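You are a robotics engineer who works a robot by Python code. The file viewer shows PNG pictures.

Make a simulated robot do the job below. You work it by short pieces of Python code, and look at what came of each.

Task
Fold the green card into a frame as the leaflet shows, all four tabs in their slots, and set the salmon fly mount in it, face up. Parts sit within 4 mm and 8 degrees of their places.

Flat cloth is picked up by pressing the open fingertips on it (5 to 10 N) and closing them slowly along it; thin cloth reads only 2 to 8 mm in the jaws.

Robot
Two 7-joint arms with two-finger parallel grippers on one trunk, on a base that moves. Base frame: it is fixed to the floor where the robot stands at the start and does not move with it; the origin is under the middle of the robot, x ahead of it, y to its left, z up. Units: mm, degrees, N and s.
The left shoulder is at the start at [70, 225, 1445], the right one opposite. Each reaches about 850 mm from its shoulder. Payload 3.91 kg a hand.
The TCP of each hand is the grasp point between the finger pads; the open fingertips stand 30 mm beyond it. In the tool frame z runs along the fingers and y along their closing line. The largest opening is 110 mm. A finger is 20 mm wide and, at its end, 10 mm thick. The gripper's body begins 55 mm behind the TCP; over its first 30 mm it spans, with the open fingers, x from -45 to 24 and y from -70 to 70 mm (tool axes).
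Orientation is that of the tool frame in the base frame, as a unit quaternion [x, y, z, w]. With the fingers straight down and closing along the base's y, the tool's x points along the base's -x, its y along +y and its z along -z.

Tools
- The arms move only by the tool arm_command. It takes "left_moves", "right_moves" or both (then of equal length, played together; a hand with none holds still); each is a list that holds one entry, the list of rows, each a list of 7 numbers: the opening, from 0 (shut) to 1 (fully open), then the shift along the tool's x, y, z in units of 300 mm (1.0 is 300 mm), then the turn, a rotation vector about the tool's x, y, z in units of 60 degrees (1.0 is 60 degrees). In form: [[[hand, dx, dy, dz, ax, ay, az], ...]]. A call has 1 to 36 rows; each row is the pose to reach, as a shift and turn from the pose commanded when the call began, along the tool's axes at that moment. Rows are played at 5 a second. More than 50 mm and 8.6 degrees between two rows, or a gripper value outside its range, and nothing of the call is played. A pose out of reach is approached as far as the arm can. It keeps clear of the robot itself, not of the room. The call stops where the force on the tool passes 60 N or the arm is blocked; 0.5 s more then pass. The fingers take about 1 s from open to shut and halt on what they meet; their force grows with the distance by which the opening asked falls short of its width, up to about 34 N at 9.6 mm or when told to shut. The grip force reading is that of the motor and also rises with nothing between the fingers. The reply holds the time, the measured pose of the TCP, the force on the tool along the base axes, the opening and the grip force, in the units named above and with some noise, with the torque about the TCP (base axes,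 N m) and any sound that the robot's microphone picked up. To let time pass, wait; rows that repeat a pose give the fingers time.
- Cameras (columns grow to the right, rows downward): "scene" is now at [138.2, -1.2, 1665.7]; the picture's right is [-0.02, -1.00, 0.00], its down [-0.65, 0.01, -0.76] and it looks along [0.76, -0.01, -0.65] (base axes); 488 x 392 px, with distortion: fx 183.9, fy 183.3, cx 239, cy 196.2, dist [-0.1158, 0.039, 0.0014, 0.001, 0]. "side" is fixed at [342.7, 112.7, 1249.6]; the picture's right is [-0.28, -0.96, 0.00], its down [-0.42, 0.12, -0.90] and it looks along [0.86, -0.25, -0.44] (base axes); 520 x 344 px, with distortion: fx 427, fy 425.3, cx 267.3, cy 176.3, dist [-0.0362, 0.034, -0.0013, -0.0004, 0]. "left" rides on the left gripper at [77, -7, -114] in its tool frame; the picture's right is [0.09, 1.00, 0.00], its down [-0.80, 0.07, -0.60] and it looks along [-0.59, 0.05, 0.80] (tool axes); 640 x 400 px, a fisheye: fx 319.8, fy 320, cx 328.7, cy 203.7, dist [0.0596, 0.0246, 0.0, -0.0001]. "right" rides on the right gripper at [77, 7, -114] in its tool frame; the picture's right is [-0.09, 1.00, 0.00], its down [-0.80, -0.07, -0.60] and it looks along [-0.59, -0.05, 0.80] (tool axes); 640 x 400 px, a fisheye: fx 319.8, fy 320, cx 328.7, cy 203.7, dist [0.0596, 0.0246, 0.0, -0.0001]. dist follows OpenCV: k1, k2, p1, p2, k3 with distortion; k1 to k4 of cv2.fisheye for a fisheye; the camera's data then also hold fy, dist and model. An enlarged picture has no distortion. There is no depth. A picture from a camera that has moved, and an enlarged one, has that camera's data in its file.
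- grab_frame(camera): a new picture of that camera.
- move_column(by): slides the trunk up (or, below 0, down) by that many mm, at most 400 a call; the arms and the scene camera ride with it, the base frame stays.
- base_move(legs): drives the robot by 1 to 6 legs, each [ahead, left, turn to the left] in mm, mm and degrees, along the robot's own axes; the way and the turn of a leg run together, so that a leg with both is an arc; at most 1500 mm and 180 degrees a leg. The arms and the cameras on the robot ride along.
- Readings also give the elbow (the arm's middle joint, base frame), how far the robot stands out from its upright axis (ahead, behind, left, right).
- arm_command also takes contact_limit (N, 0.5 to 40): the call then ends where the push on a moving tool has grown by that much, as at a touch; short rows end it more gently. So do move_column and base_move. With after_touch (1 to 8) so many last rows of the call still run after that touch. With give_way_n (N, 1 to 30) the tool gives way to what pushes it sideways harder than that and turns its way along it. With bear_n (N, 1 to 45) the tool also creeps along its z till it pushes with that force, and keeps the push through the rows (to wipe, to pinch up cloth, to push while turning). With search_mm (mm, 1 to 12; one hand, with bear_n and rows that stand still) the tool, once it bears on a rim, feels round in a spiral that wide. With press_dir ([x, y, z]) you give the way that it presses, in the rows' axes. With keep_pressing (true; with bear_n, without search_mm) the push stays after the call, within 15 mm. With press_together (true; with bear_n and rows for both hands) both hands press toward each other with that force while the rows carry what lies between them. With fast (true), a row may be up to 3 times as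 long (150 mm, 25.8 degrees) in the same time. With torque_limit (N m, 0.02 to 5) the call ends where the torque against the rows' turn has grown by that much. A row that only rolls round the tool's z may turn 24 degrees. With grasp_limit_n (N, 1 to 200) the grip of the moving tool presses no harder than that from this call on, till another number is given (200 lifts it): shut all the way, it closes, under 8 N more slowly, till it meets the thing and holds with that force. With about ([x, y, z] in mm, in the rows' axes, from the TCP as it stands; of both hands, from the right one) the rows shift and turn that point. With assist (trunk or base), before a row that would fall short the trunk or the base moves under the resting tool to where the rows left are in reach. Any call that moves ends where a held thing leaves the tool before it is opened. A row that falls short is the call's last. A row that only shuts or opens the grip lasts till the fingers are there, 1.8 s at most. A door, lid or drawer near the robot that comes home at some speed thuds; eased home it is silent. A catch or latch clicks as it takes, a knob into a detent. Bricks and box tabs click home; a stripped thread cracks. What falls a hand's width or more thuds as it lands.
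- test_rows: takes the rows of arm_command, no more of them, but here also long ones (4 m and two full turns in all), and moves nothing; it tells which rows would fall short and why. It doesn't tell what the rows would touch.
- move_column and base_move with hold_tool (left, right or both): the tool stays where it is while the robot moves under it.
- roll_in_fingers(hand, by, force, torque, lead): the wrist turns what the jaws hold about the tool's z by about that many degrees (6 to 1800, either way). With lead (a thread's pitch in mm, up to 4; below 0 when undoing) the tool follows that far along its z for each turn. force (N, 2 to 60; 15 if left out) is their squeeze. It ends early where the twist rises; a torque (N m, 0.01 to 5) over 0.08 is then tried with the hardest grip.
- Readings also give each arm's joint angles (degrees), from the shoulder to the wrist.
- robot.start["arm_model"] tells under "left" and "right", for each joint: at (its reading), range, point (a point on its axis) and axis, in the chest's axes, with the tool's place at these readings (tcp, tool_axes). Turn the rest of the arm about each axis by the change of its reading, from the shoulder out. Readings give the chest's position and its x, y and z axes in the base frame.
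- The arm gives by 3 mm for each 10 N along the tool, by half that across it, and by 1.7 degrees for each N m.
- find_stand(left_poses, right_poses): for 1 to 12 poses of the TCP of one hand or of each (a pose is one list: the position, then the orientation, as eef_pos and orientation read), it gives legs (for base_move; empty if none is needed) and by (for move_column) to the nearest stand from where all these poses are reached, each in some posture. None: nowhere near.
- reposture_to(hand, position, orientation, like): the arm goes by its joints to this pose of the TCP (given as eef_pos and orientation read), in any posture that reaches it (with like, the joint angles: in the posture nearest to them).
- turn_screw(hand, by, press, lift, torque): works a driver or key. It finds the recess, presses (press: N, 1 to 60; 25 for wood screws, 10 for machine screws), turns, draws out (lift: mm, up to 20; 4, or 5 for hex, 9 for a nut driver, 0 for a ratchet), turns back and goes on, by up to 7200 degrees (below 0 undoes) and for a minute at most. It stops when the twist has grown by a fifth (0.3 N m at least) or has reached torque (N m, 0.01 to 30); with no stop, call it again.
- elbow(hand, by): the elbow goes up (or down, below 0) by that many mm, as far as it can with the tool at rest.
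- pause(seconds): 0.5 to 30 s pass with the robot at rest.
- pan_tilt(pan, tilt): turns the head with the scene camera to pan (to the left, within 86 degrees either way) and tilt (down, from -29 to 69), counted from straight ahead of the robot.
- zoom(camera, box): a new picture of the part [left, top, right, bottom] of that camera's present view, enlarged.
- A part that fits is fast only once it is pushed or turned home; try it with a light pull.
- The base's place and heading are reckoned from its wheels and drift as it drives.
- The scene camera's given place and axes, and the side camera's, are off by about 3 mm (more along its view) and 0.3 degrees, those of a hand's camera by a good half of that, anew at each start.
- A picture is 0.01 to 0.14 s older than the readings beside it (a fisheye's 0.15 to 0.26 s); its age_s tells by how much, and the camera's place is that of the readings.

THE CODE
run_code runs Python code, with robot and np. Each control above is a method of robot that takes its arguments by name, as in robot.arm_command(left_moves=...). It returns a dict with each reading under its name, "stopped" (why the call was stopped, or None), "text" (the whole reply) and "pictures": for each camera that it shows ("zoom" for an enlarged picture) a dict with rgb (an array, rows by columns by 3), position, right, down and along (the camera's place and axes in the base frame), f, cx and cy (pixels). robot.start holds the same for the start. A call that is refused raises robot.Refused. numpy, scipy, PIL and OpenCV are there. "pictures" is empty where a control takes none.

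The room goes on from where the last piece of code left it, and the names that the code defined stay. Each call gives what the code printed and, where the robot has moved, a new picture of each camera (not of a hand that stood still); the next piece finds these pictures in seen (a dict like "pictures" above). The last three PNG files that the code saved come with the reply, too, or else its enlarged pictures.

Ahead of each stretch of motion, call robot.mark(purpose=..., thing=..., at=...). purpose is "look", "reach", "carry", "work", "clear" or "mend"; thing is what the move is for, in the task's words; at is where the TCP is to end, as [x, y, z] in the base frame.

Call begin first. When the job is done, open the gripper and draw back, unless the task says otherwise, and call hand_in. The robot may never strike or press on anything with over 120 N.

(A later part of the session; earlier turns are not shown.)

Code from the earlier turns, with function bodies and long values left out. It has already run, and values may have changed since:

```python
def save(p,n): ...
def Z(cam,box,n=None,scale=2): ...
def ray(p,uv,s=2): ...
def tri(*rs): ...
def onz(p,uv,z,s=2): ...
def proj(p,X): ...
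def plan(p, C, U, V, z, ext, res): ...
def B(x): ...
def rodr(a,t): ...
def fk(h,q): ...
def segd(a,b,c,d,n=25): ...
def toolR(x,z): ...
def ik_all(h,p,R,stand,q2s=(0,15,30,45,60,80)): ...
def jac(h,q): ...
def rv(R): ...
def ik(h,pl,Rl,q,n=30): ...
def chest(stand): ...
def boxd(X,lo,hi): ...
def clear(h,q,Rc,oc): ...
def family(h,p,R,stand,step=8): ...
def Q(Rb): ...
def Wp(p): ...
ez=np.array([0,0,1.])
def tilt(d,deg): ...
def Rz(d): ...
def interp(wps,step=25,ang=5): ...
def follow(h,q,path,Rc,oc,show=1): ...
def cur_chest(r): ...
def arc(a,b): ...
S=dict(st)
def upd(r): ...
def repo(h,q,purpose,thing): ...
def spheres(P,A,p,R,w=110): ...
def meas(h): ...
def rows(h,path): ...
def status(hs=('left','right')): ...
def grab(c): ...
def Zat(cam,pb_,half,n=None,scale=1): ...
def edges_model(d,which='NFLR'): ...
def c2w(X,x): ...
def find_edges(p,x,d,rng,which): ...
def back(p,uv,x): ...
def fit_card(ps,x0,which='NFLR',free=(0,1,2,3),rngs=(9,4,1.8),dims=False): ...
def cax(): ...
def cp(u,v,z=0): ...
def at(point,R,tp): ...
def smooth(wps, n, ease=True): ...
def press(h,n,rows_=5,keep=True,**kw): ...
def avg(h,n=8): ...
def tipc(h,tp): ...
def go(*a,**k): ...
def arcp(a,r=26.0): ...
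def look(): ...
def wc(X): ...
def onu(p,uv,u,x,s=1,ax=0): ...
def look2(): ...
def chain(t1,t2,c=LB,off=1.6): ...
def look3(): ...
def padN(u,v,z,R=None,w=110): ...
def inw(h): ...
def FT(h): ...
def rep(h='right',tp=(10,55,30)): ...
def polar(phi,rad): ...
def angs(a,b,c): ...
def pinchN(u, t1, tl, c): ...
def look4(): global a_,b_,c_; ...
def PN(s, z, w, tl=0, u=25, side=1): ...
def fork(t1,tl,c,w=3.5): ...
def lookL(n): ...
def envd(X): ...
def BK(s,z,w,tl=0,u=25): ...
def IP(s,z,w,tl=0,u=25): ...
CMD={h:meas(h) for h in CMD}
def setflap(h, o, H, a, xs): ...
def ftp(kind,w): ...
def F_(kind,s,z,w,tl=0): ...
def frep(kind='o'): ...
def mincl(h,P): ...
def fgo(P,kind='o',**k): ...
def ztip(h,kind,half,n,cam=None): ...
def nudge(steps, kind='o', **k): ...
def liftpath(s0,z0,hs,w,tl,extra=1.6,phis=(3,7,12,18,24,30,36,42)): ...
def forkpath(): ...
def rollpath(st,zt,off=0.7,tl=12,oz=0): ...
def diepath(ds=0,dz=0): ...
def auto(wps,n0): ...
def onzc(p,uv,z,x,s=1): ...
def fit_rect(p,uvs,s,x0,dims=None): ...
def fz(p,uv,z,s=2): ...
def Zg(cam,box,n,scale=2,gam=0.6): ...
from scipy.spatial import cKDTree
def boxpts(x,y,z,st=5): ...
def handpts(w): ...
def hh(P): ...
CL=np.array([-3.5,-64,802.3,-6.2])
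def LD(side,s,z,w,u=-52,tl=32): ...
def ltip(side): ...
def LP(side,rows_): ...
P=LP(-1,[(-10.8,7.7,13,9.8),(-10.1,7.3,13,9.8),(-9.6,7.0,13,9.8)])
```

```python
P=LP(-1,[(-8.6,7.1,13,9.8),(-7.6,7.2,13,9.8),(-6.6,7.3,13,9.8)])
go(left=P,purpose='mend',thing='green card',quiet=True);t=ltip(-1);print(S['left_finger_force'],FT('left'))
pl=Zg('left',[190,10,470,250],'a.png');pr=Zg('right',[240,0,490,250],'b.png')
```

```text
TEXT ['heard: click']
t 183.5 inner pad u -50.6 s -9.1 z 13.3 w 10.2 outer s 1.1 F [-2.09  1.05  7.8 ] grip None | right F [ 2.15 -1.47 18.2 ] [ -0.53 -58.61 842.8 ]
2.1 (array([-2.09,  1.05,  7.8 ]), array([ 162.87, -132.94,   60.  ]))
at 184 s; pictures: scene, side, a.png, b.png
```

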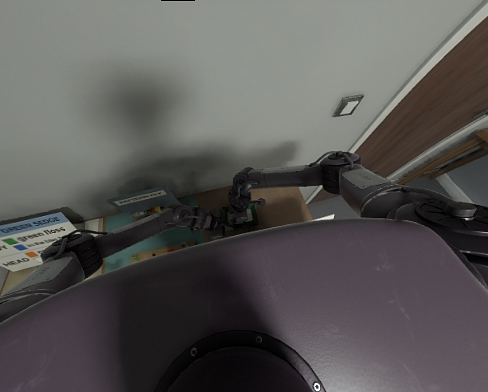

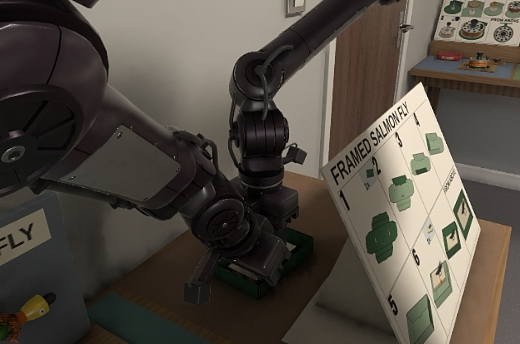

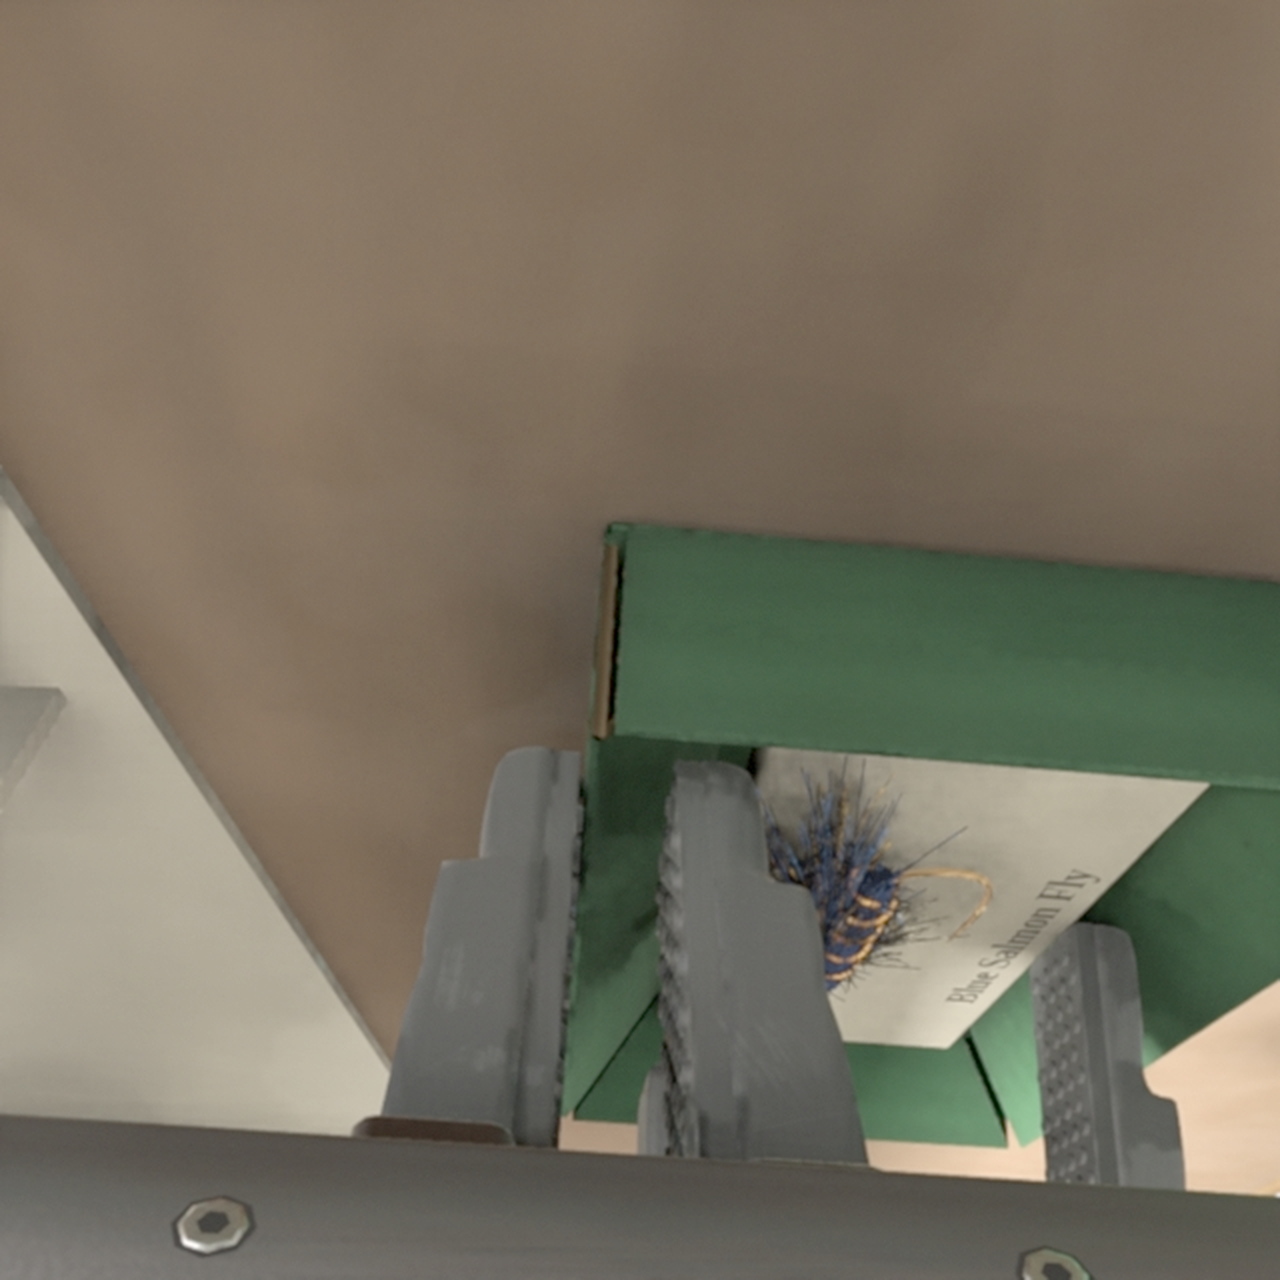

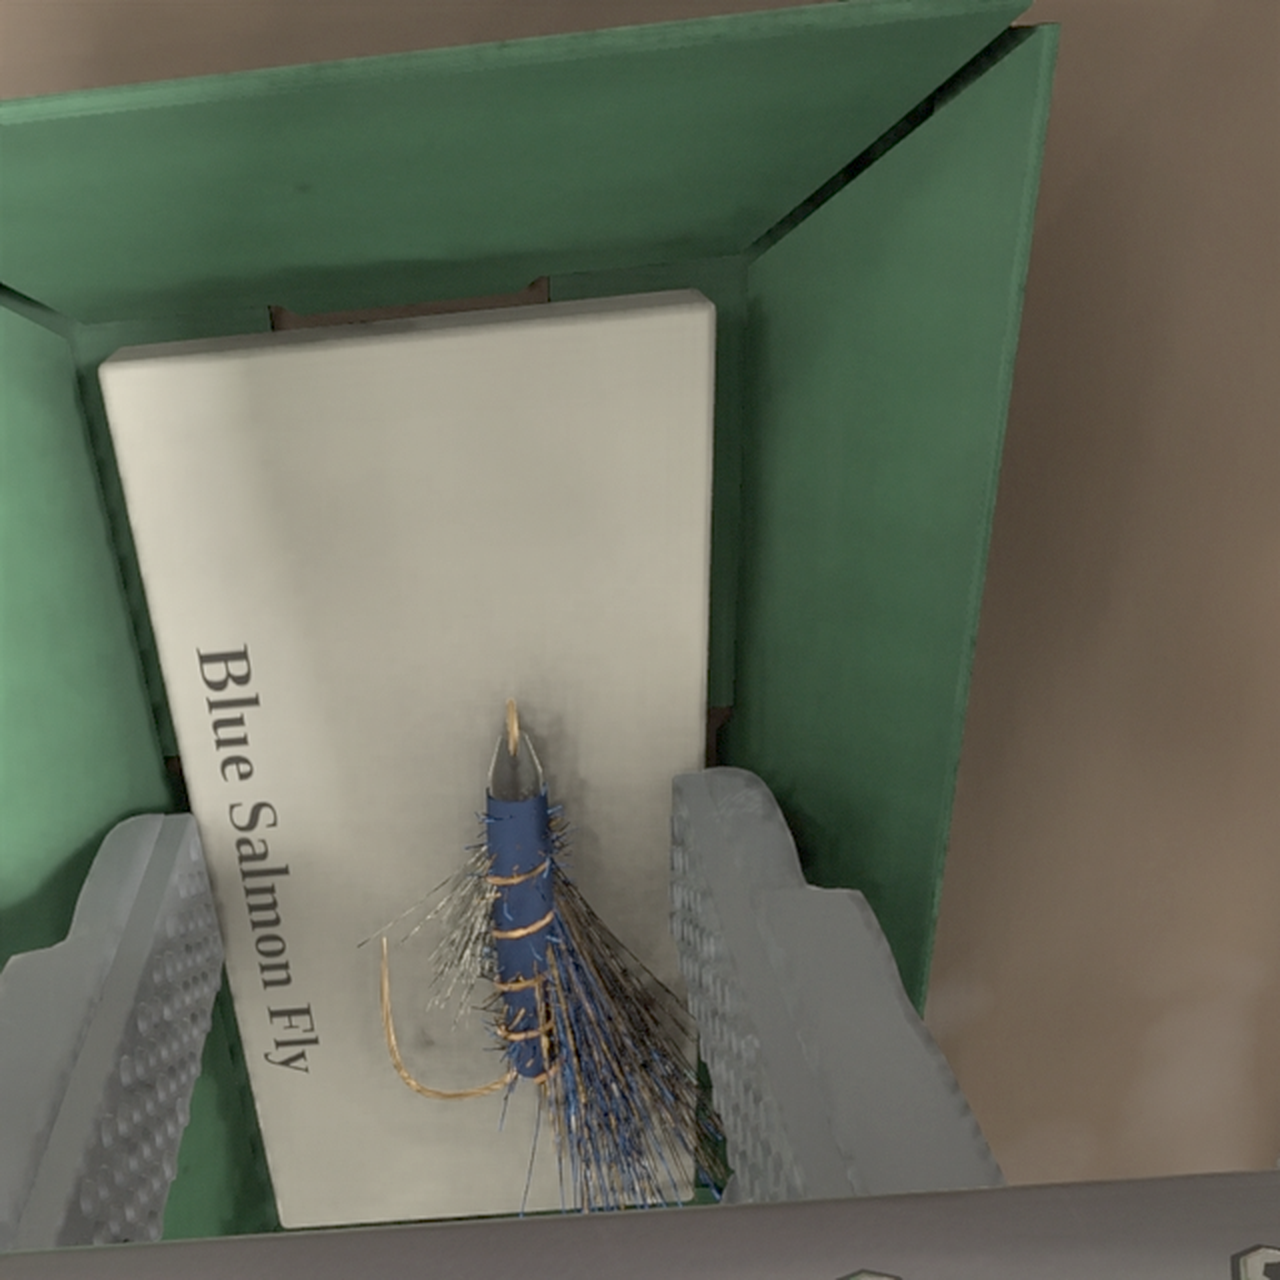

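```python
P0=LP(-1,[(-8.8,10.3,13,9.8),(-10,12.3,13,18),(-10.6,13.5,13,18),(-11.2,15.5,13,22)])
a=P0[-1]
P=P0+smooth([a,LD(-1,-17,40,26,u=-58),LD(-1,-35,85,40,u=-95),LD(-1,-55,135,50,u=-135,tl=25)],8)
print(hh(P),mincl('left',P))
for x in P: print(Rz(CL[3]).T@(x[0]+x[1]@np.array([10,0,30])-CL[:3]),round(x[2],1))
r=go(left=P,test=True)
assert 'every row' in r['text'] and mincl('left',P)[0].min()>5
go(left=P,purpose='clear',thing='green card')
pl=Zg('left',[190,10,470,250],'a.png');pc=Zg('side',[190,205,320,305],'c.png');pr=Zg('right',[170,0,490,250],'b.png')
```

```text
[ 7.  8.  7.  7.  9. 14. 23. 30. 44. 57. 67. 73.] (array([ 13., 108.,  72., 159.]), array([103.,  49.,  55.,  43.,  32., 100., 134.]), True)
[-52.  -48.3  10.3] 9.8
[-52.  -47.1  12.3] 18
[-52.  -46.5  13.5] 18
[-52.  -45.9  15.5] 22
[-53.97 -46.15  26.52] 23.6
[-59.19 -46.64  42.86] 26.6
[-71.81 -43.77  60.38] 32.0
[-89.35 -37.63  78.33] 38.2
[-104.28  -32.31   96.87] 42.8
[-117.82  -27.37  113.61] 46.4
[-128.56  -23.23  126.87] 48.8
[-135.   -20.6  135. ] 50.0
every row is in reach

t 186.4 chest z 1445.5
left p [-143.43  -65.28  970.7 ] err [-0.57  2.69  1.98] [-0.1  -0.09  0.3 ] F [-0.56 -0.16 -1.1 ] T [ -0.57  14.13 -20.  ] w 50.6 0.0 
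     q [ 50.  43. -87. 102. -52. -14.  39.] clr [ 77. 107.  72. 207.]
right p [ -0.8  -59.05 842.7 ] err [-0.34 -0.37  4.76] [-0.17 -0.19 -0.14] F [ 2.75  1.95 17.  ] T [-234.58   25.94  -50.  ] w 53.4 0.0 
     q [ 46.  24. -95.  75. -55. -32.  50.] clr [ 68.  99. 212. 353.]
at 186 s; pictures: scene, left, side, a.png, c.png, b.png
```

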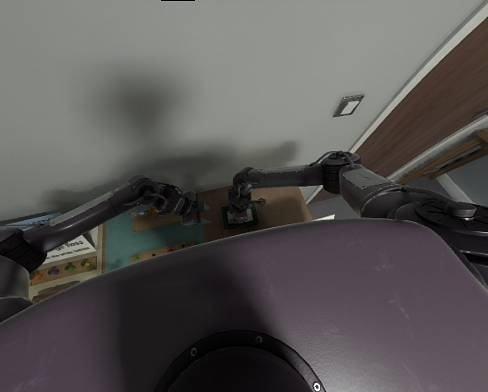

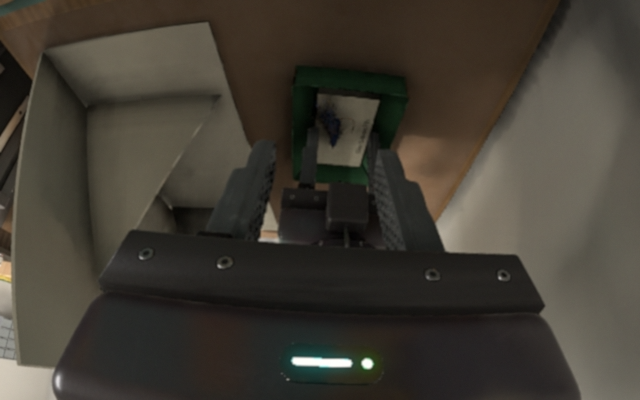

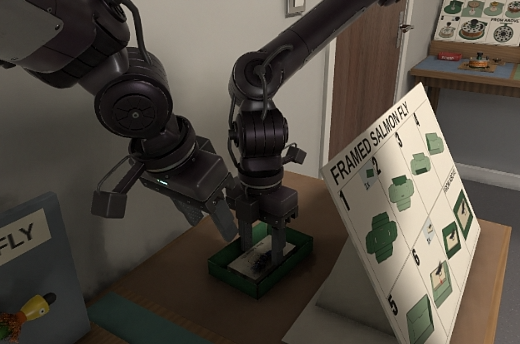

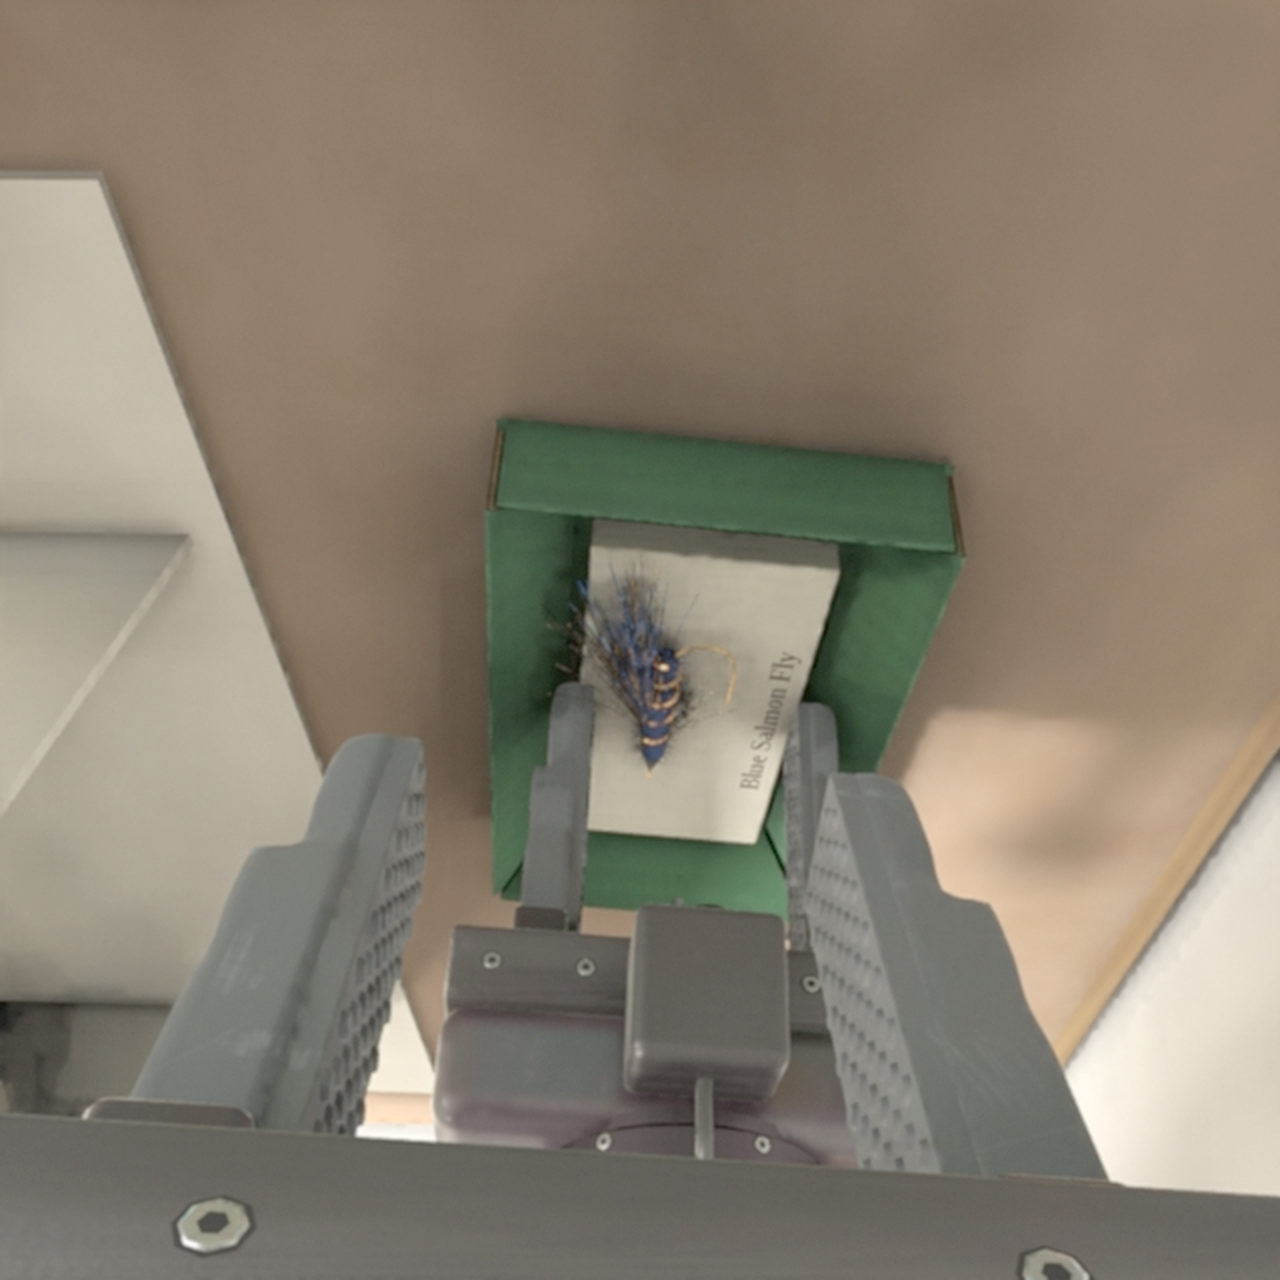

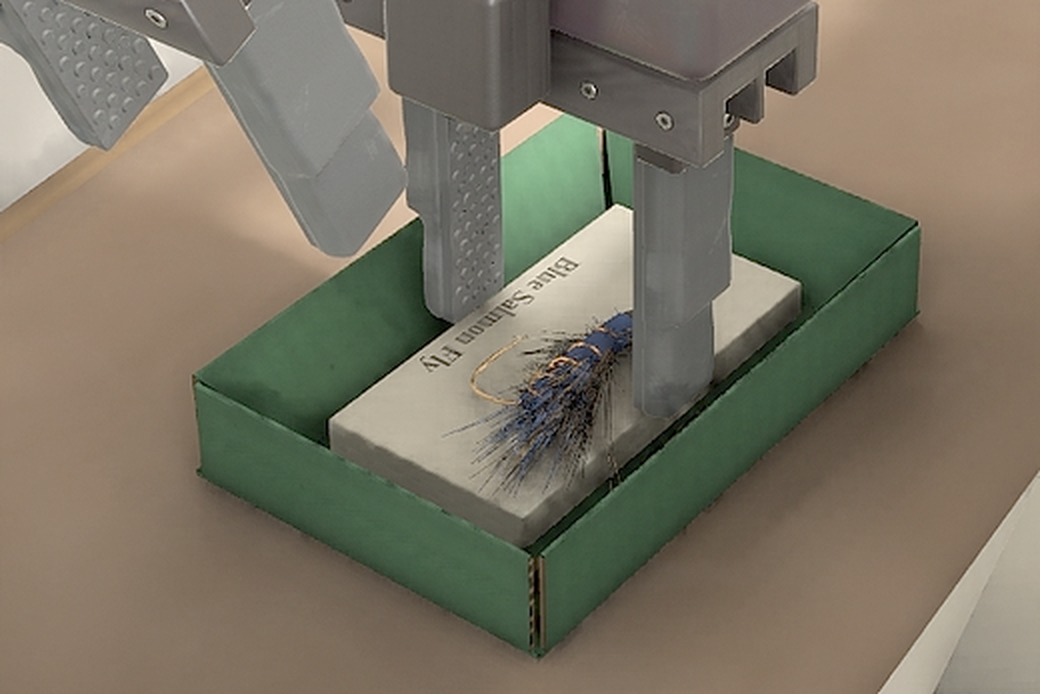

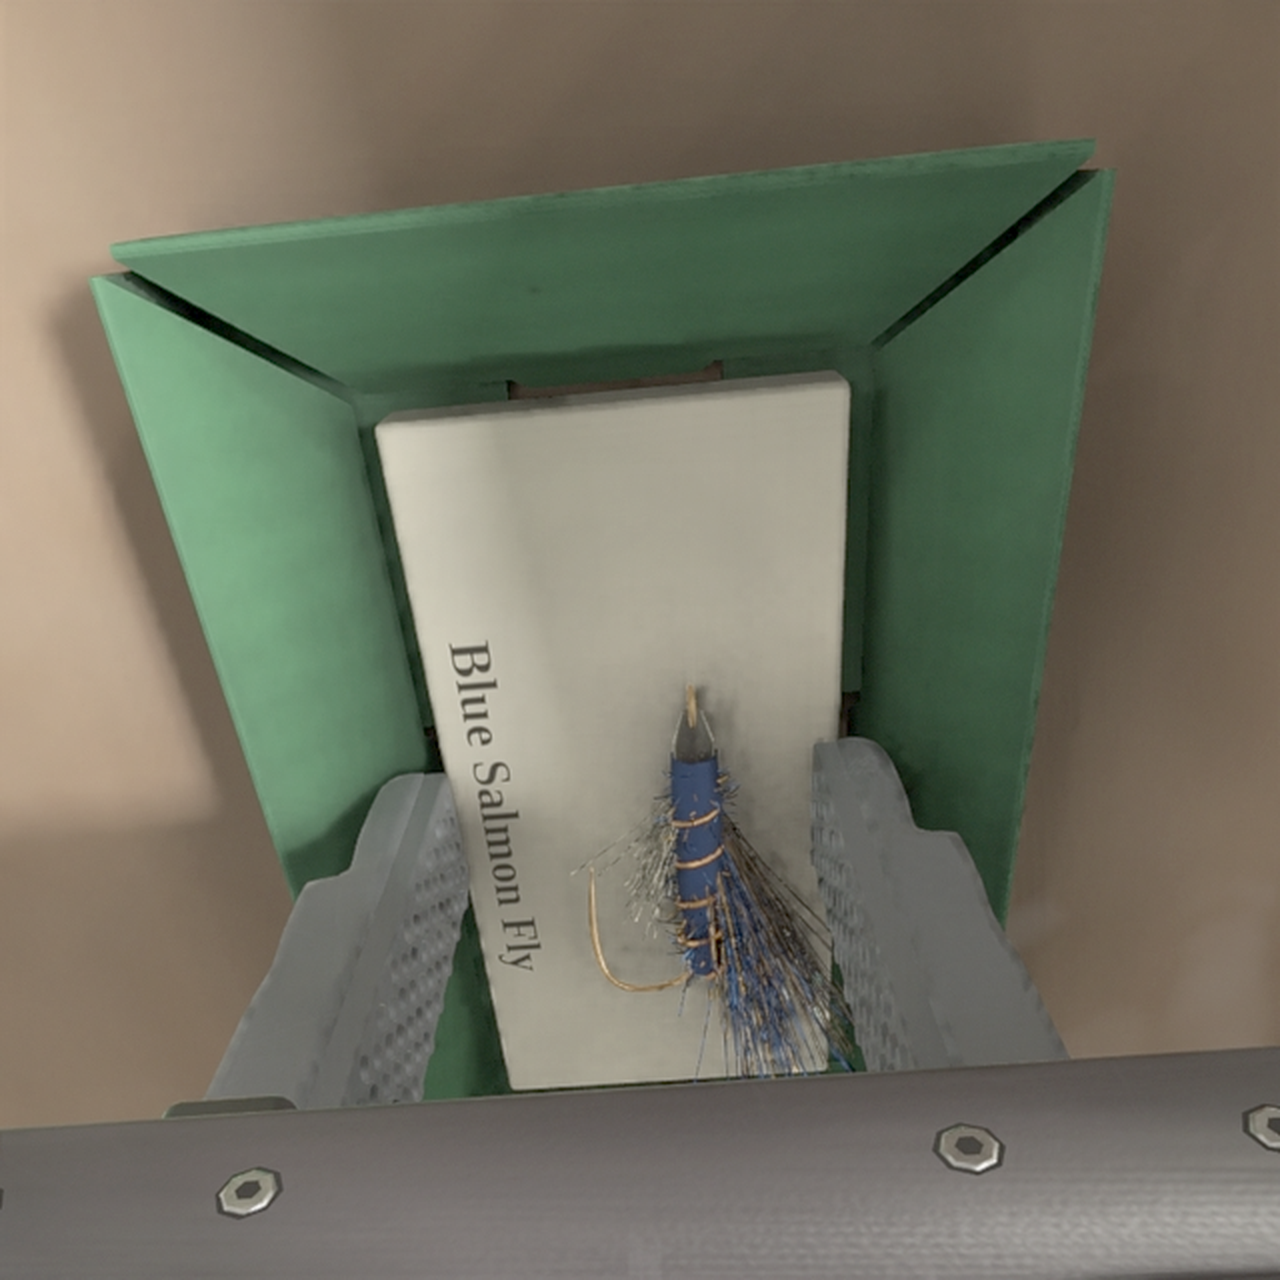

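```python
p,R=CMD['right'];cu,cv=cax()
P=[(p+ez*z+cu*u,R,w) for z,u,w in((3,0,53),(7,0,53),(12,0,53),(20,0,53),(33,0,53),(52,2,53),(76,7,60),(102,14,75),(124,21,90),(138,25,90),(143,26,90))]
pL,RL=CMD['left']
PL=[(pL,RL,w) for w in (50,50,50,50,50,50,60,75,90,90,90)]
print(mincl('right',P))
pp,RR=meas('left');T=cKDTree(pp+handpts(90)@RR.T);print([round(T.query(x[0]+handpts(x[2])@x[1].T)[0].min()) for x in P])
assert mincl('right',P)[0].min()>10
go(right=P,left=PL,purpose='clear',thing='salmon fly mount')
pl=Zg('left',[260,30,440,210],'a.png');pc=Zg('side',[200,215,320,305],'c.png');pr=Zg('right',[220,0,440,200],'b.png')
```

```text
(array([ 68.,  91., 212., 353.]), array([112.,  46.,  51.,  43.,   7.,  82., 104.]), True)
[74, 74, 74, 74, 74, 76, 84, 93, 100, 104, 105]
t 189.6 chest z 1445.1
left p [-143.19  -65.91  971.1 ] err [-0.33  2.06  2.38] [-0.28 -0.19  0.11] F [ 0.59 -0.68 -0.4 ] T [34.47 22.62 10.  ] w 90.0 0.1 
     q [ 50.  43. -87. 102. -52. -14.  39.] clr [ 77. 107.  72. 206.]
right p [ 26.39 -62.91 976.8 ] err [ 1.   -1.42 -4.14] [ 0.19 -0.17  0.12] F [ 0.23 -0.34 -0.2 ] T [  0.57 -14.13   0.  ] w 90.2 0.1 
     q [ 58.  36. -91. 102. -75. -30.  69.] clr [ 75.  96. 244. 379.]
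at 190 s; pictures: scene, right, left, side, a.png, c.png, b.png
```

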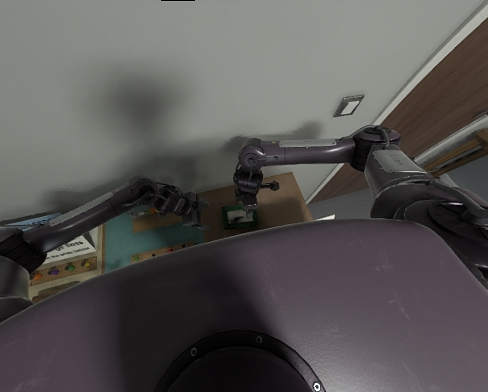

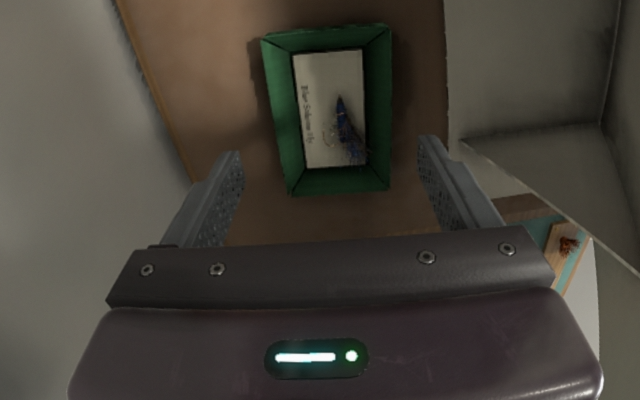

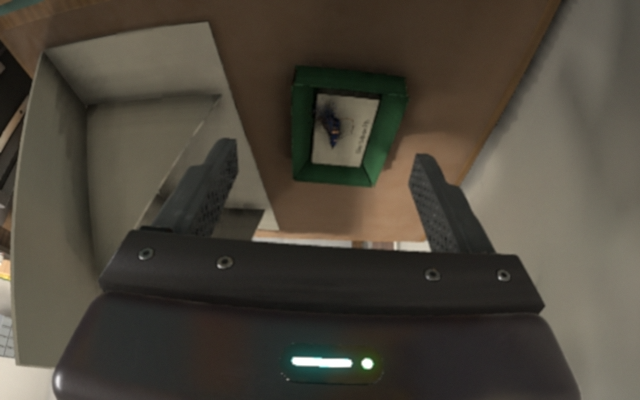

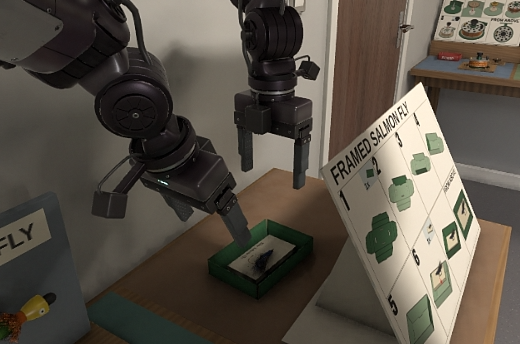

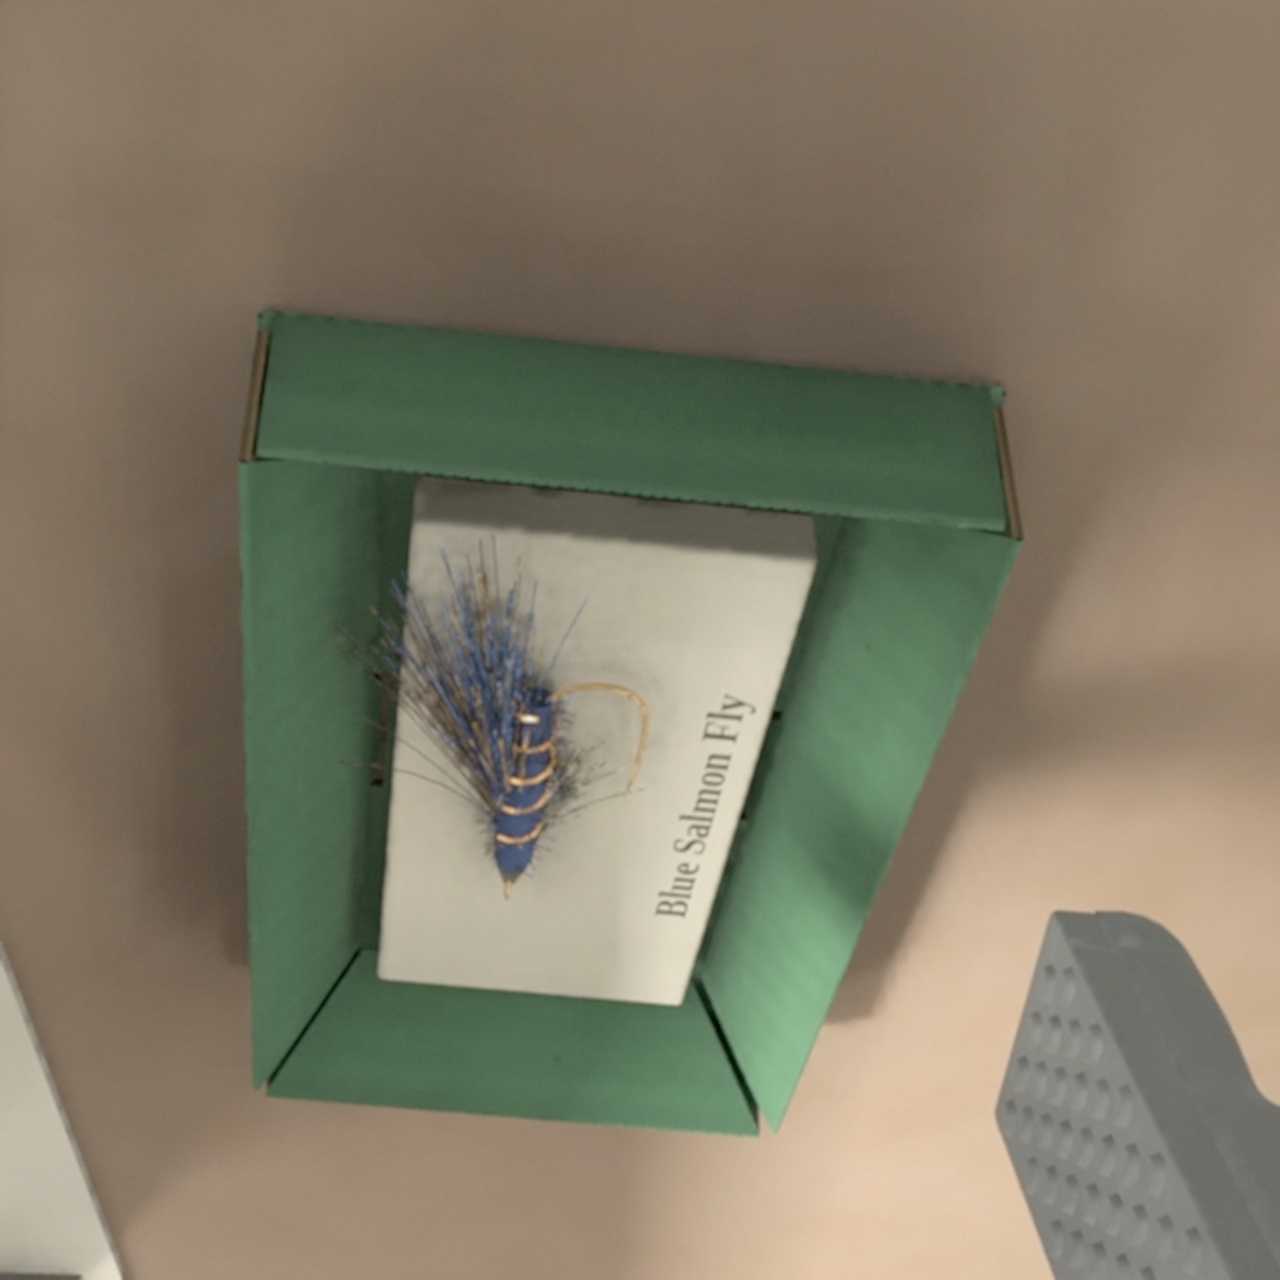

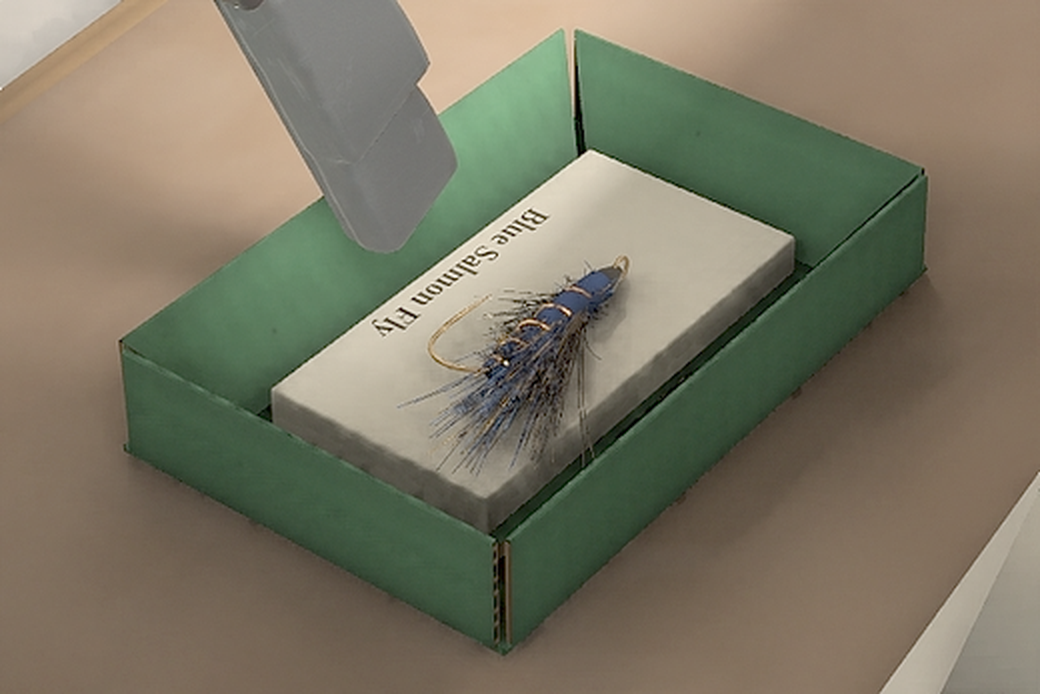

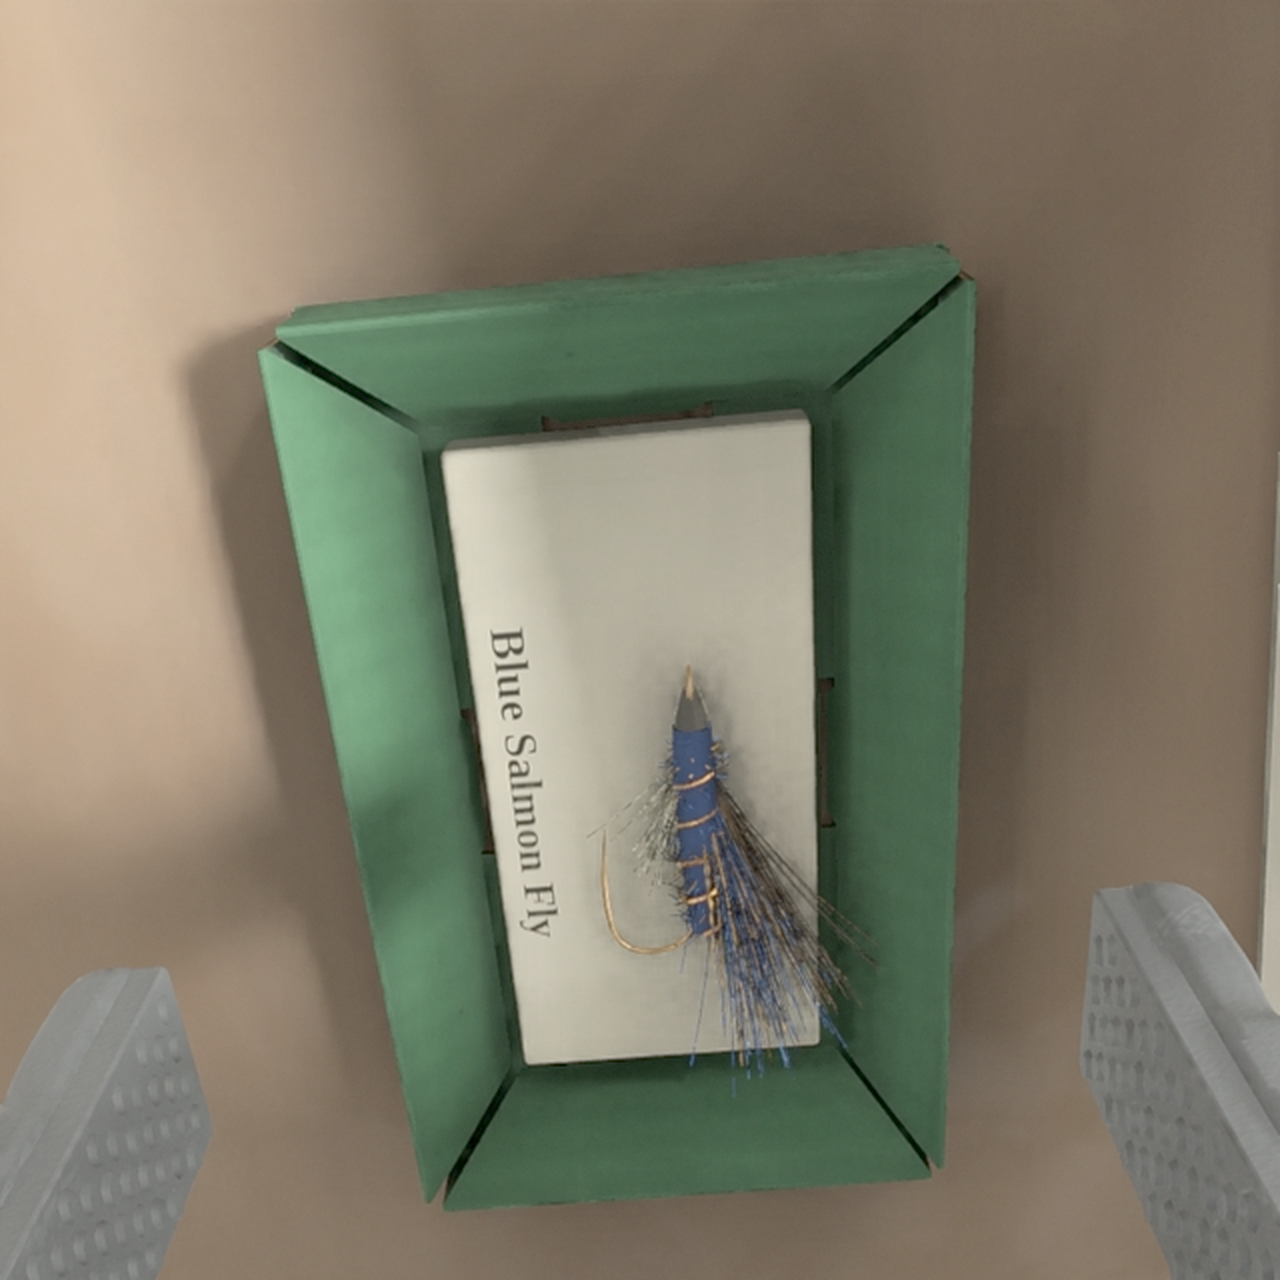

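```python
m=[(442,452),(810,419),(819,1044),(525,1064)]
xm,em=fit_rect(pr,m,2,[0,-62,811.3,-6],dims=(111.6,58.1));print('mount',xm,em)
MT=np.array([xm[0],xm[1],xm[2]-9,xm[3]])
T={k:onzc(pr,uv,26,MT,2) for k,uv in dict(r_far=(277,331),r_near=(960,268),l_far=(445,1210),l_near=(931,1176),far_r=(261,351),far_l=(428,1202),near_r=(972,280),near_l=(942,1167)).items()}
for k,v in T.items(): print(k,v)
print('frame centre from mount: u',np.mean([T[k][0] for k in('r_far','r_near','l_far','l_near')]),'v',np.mean([v[1] for v in T.values()]))
d=T['far_r']-T['far_l']+T['near_r']-T['near_l'];print('yaw',np.degrees(np.arctan2(d[1],d[0])))
r=robot.pause(seconds=4);print([l for l in r['text'].split('\n') if 'heard' in l or l.startswith('time')])
Zg('right',[245,15,425,205],'b.png');Z('side',[310,70,500,344],'a.png',2);Zg('side',[200,215,320,305],'c.png');
```

```text
mount [ -0.47 -60.25 814.1   -6.78] 0.5065081519678074
r_far [76.07 48.07 26.  ]
r_near [ 76.05 -48.84  26.  ]
l_far [-78.03  47.04  26.  ]
l_near [-77.35 -49.37  26.  ]
far_r [73.77 50.9  26.  ]
far_l [-75.84  50.12  26.  ]
near_r [ 74.46 -50.58  26.  ]
near_l [-75.39 -51.45  26.  ]
frame centre from mount: u -0.8157920012369004 v -0.5115056628928789
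yaw 0.315264750988054
['time: 193.6']
at 194 s; pictures: scene, side, b.png, a.png, c.png
```

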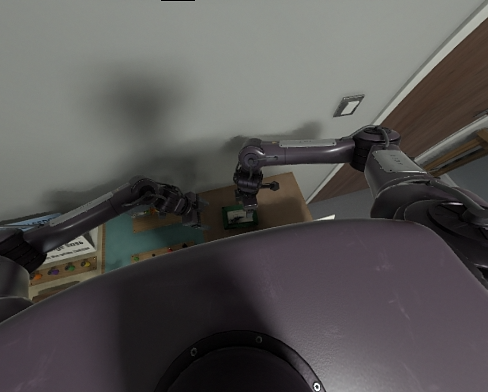

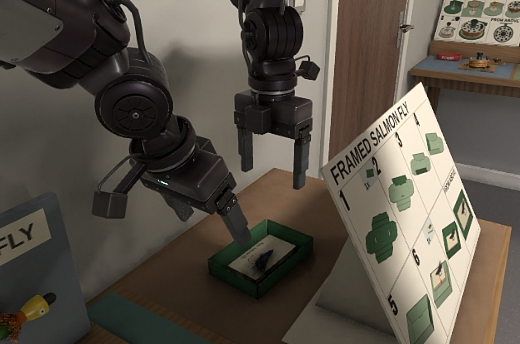

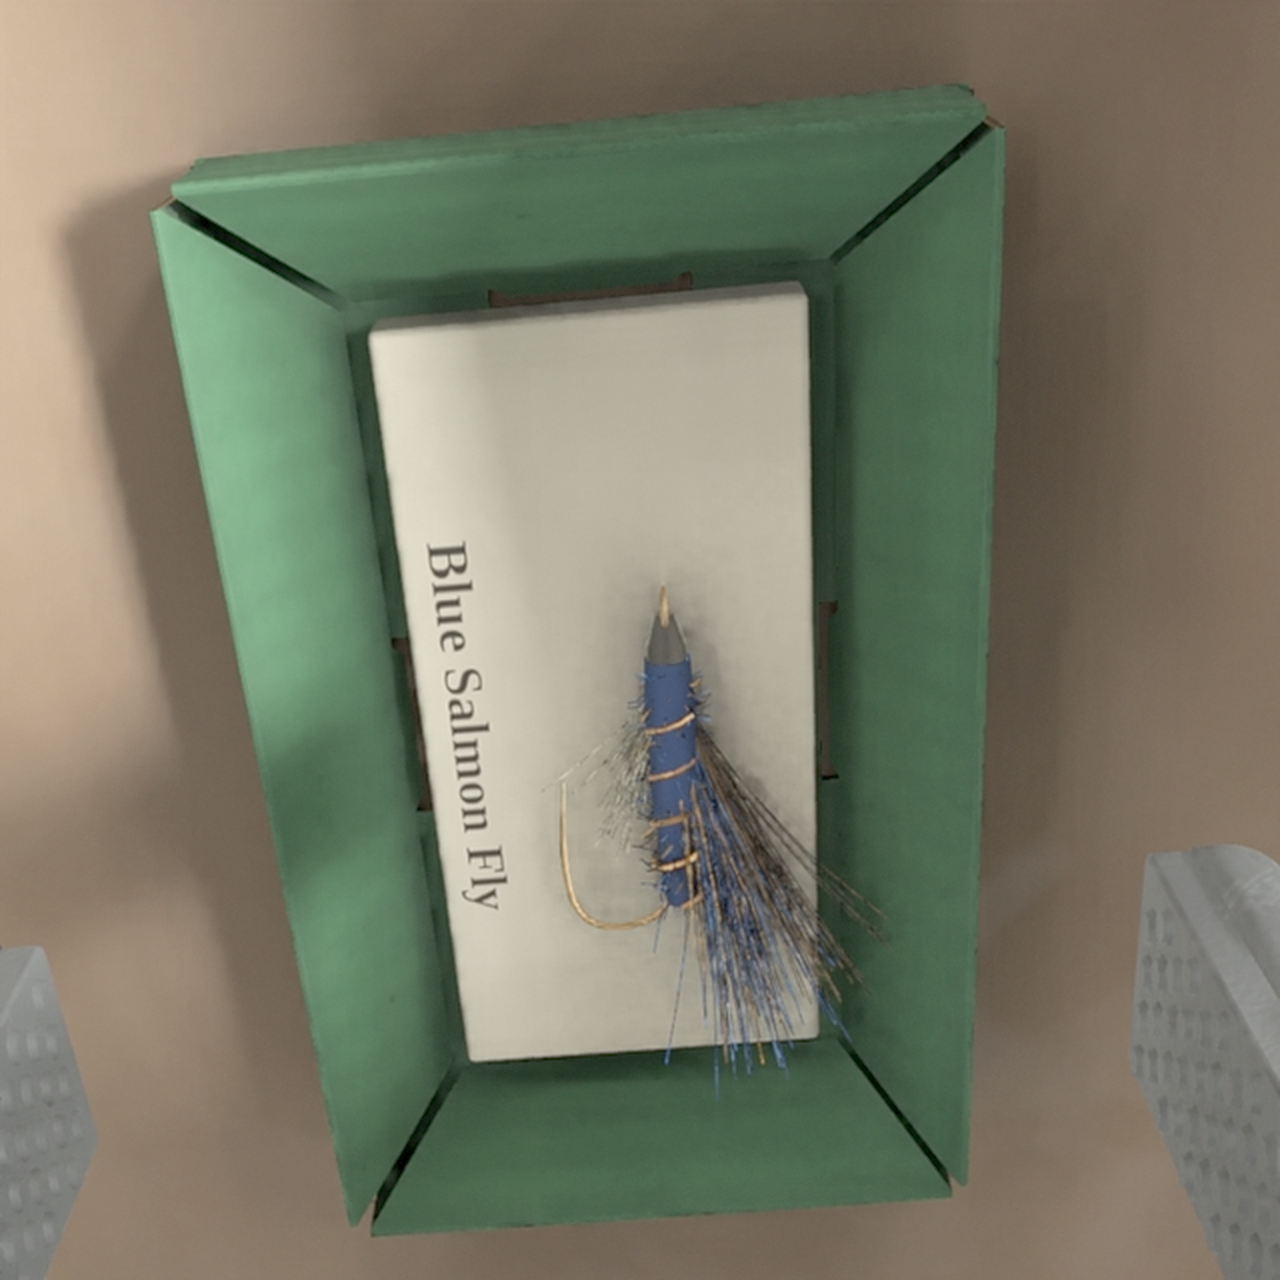

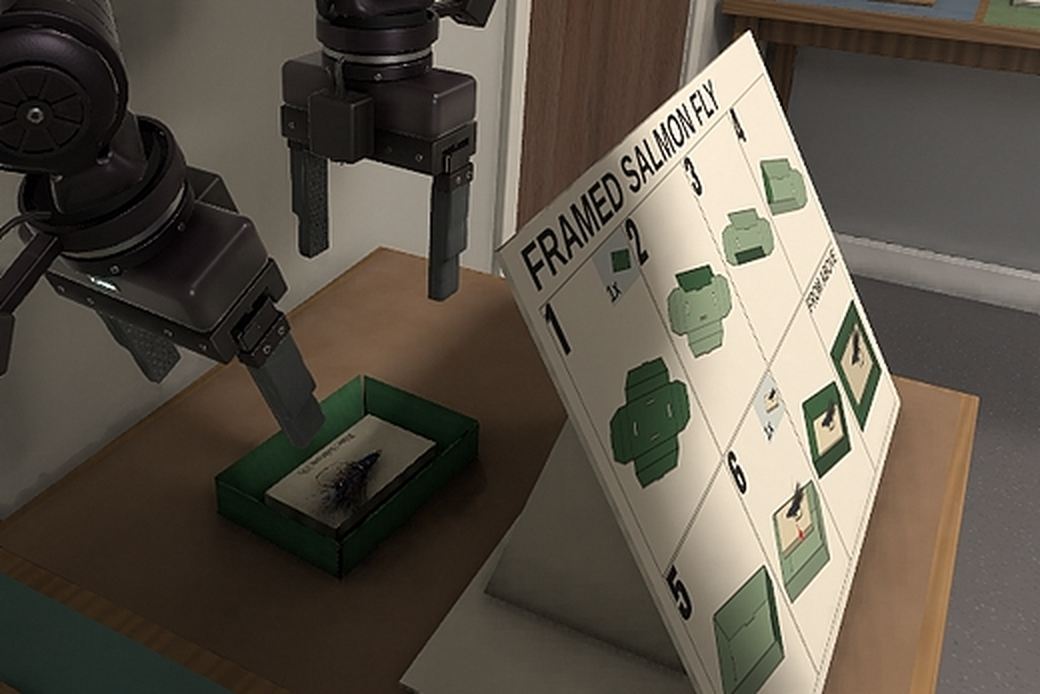

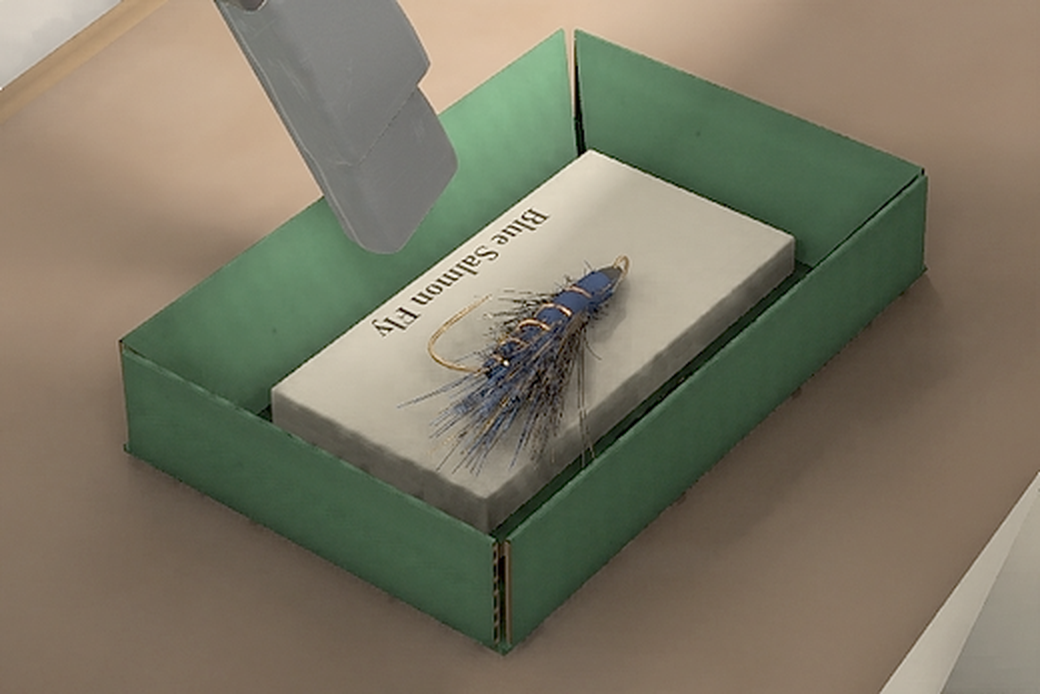

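Request:
hand_in()

```text
Handed in.
```

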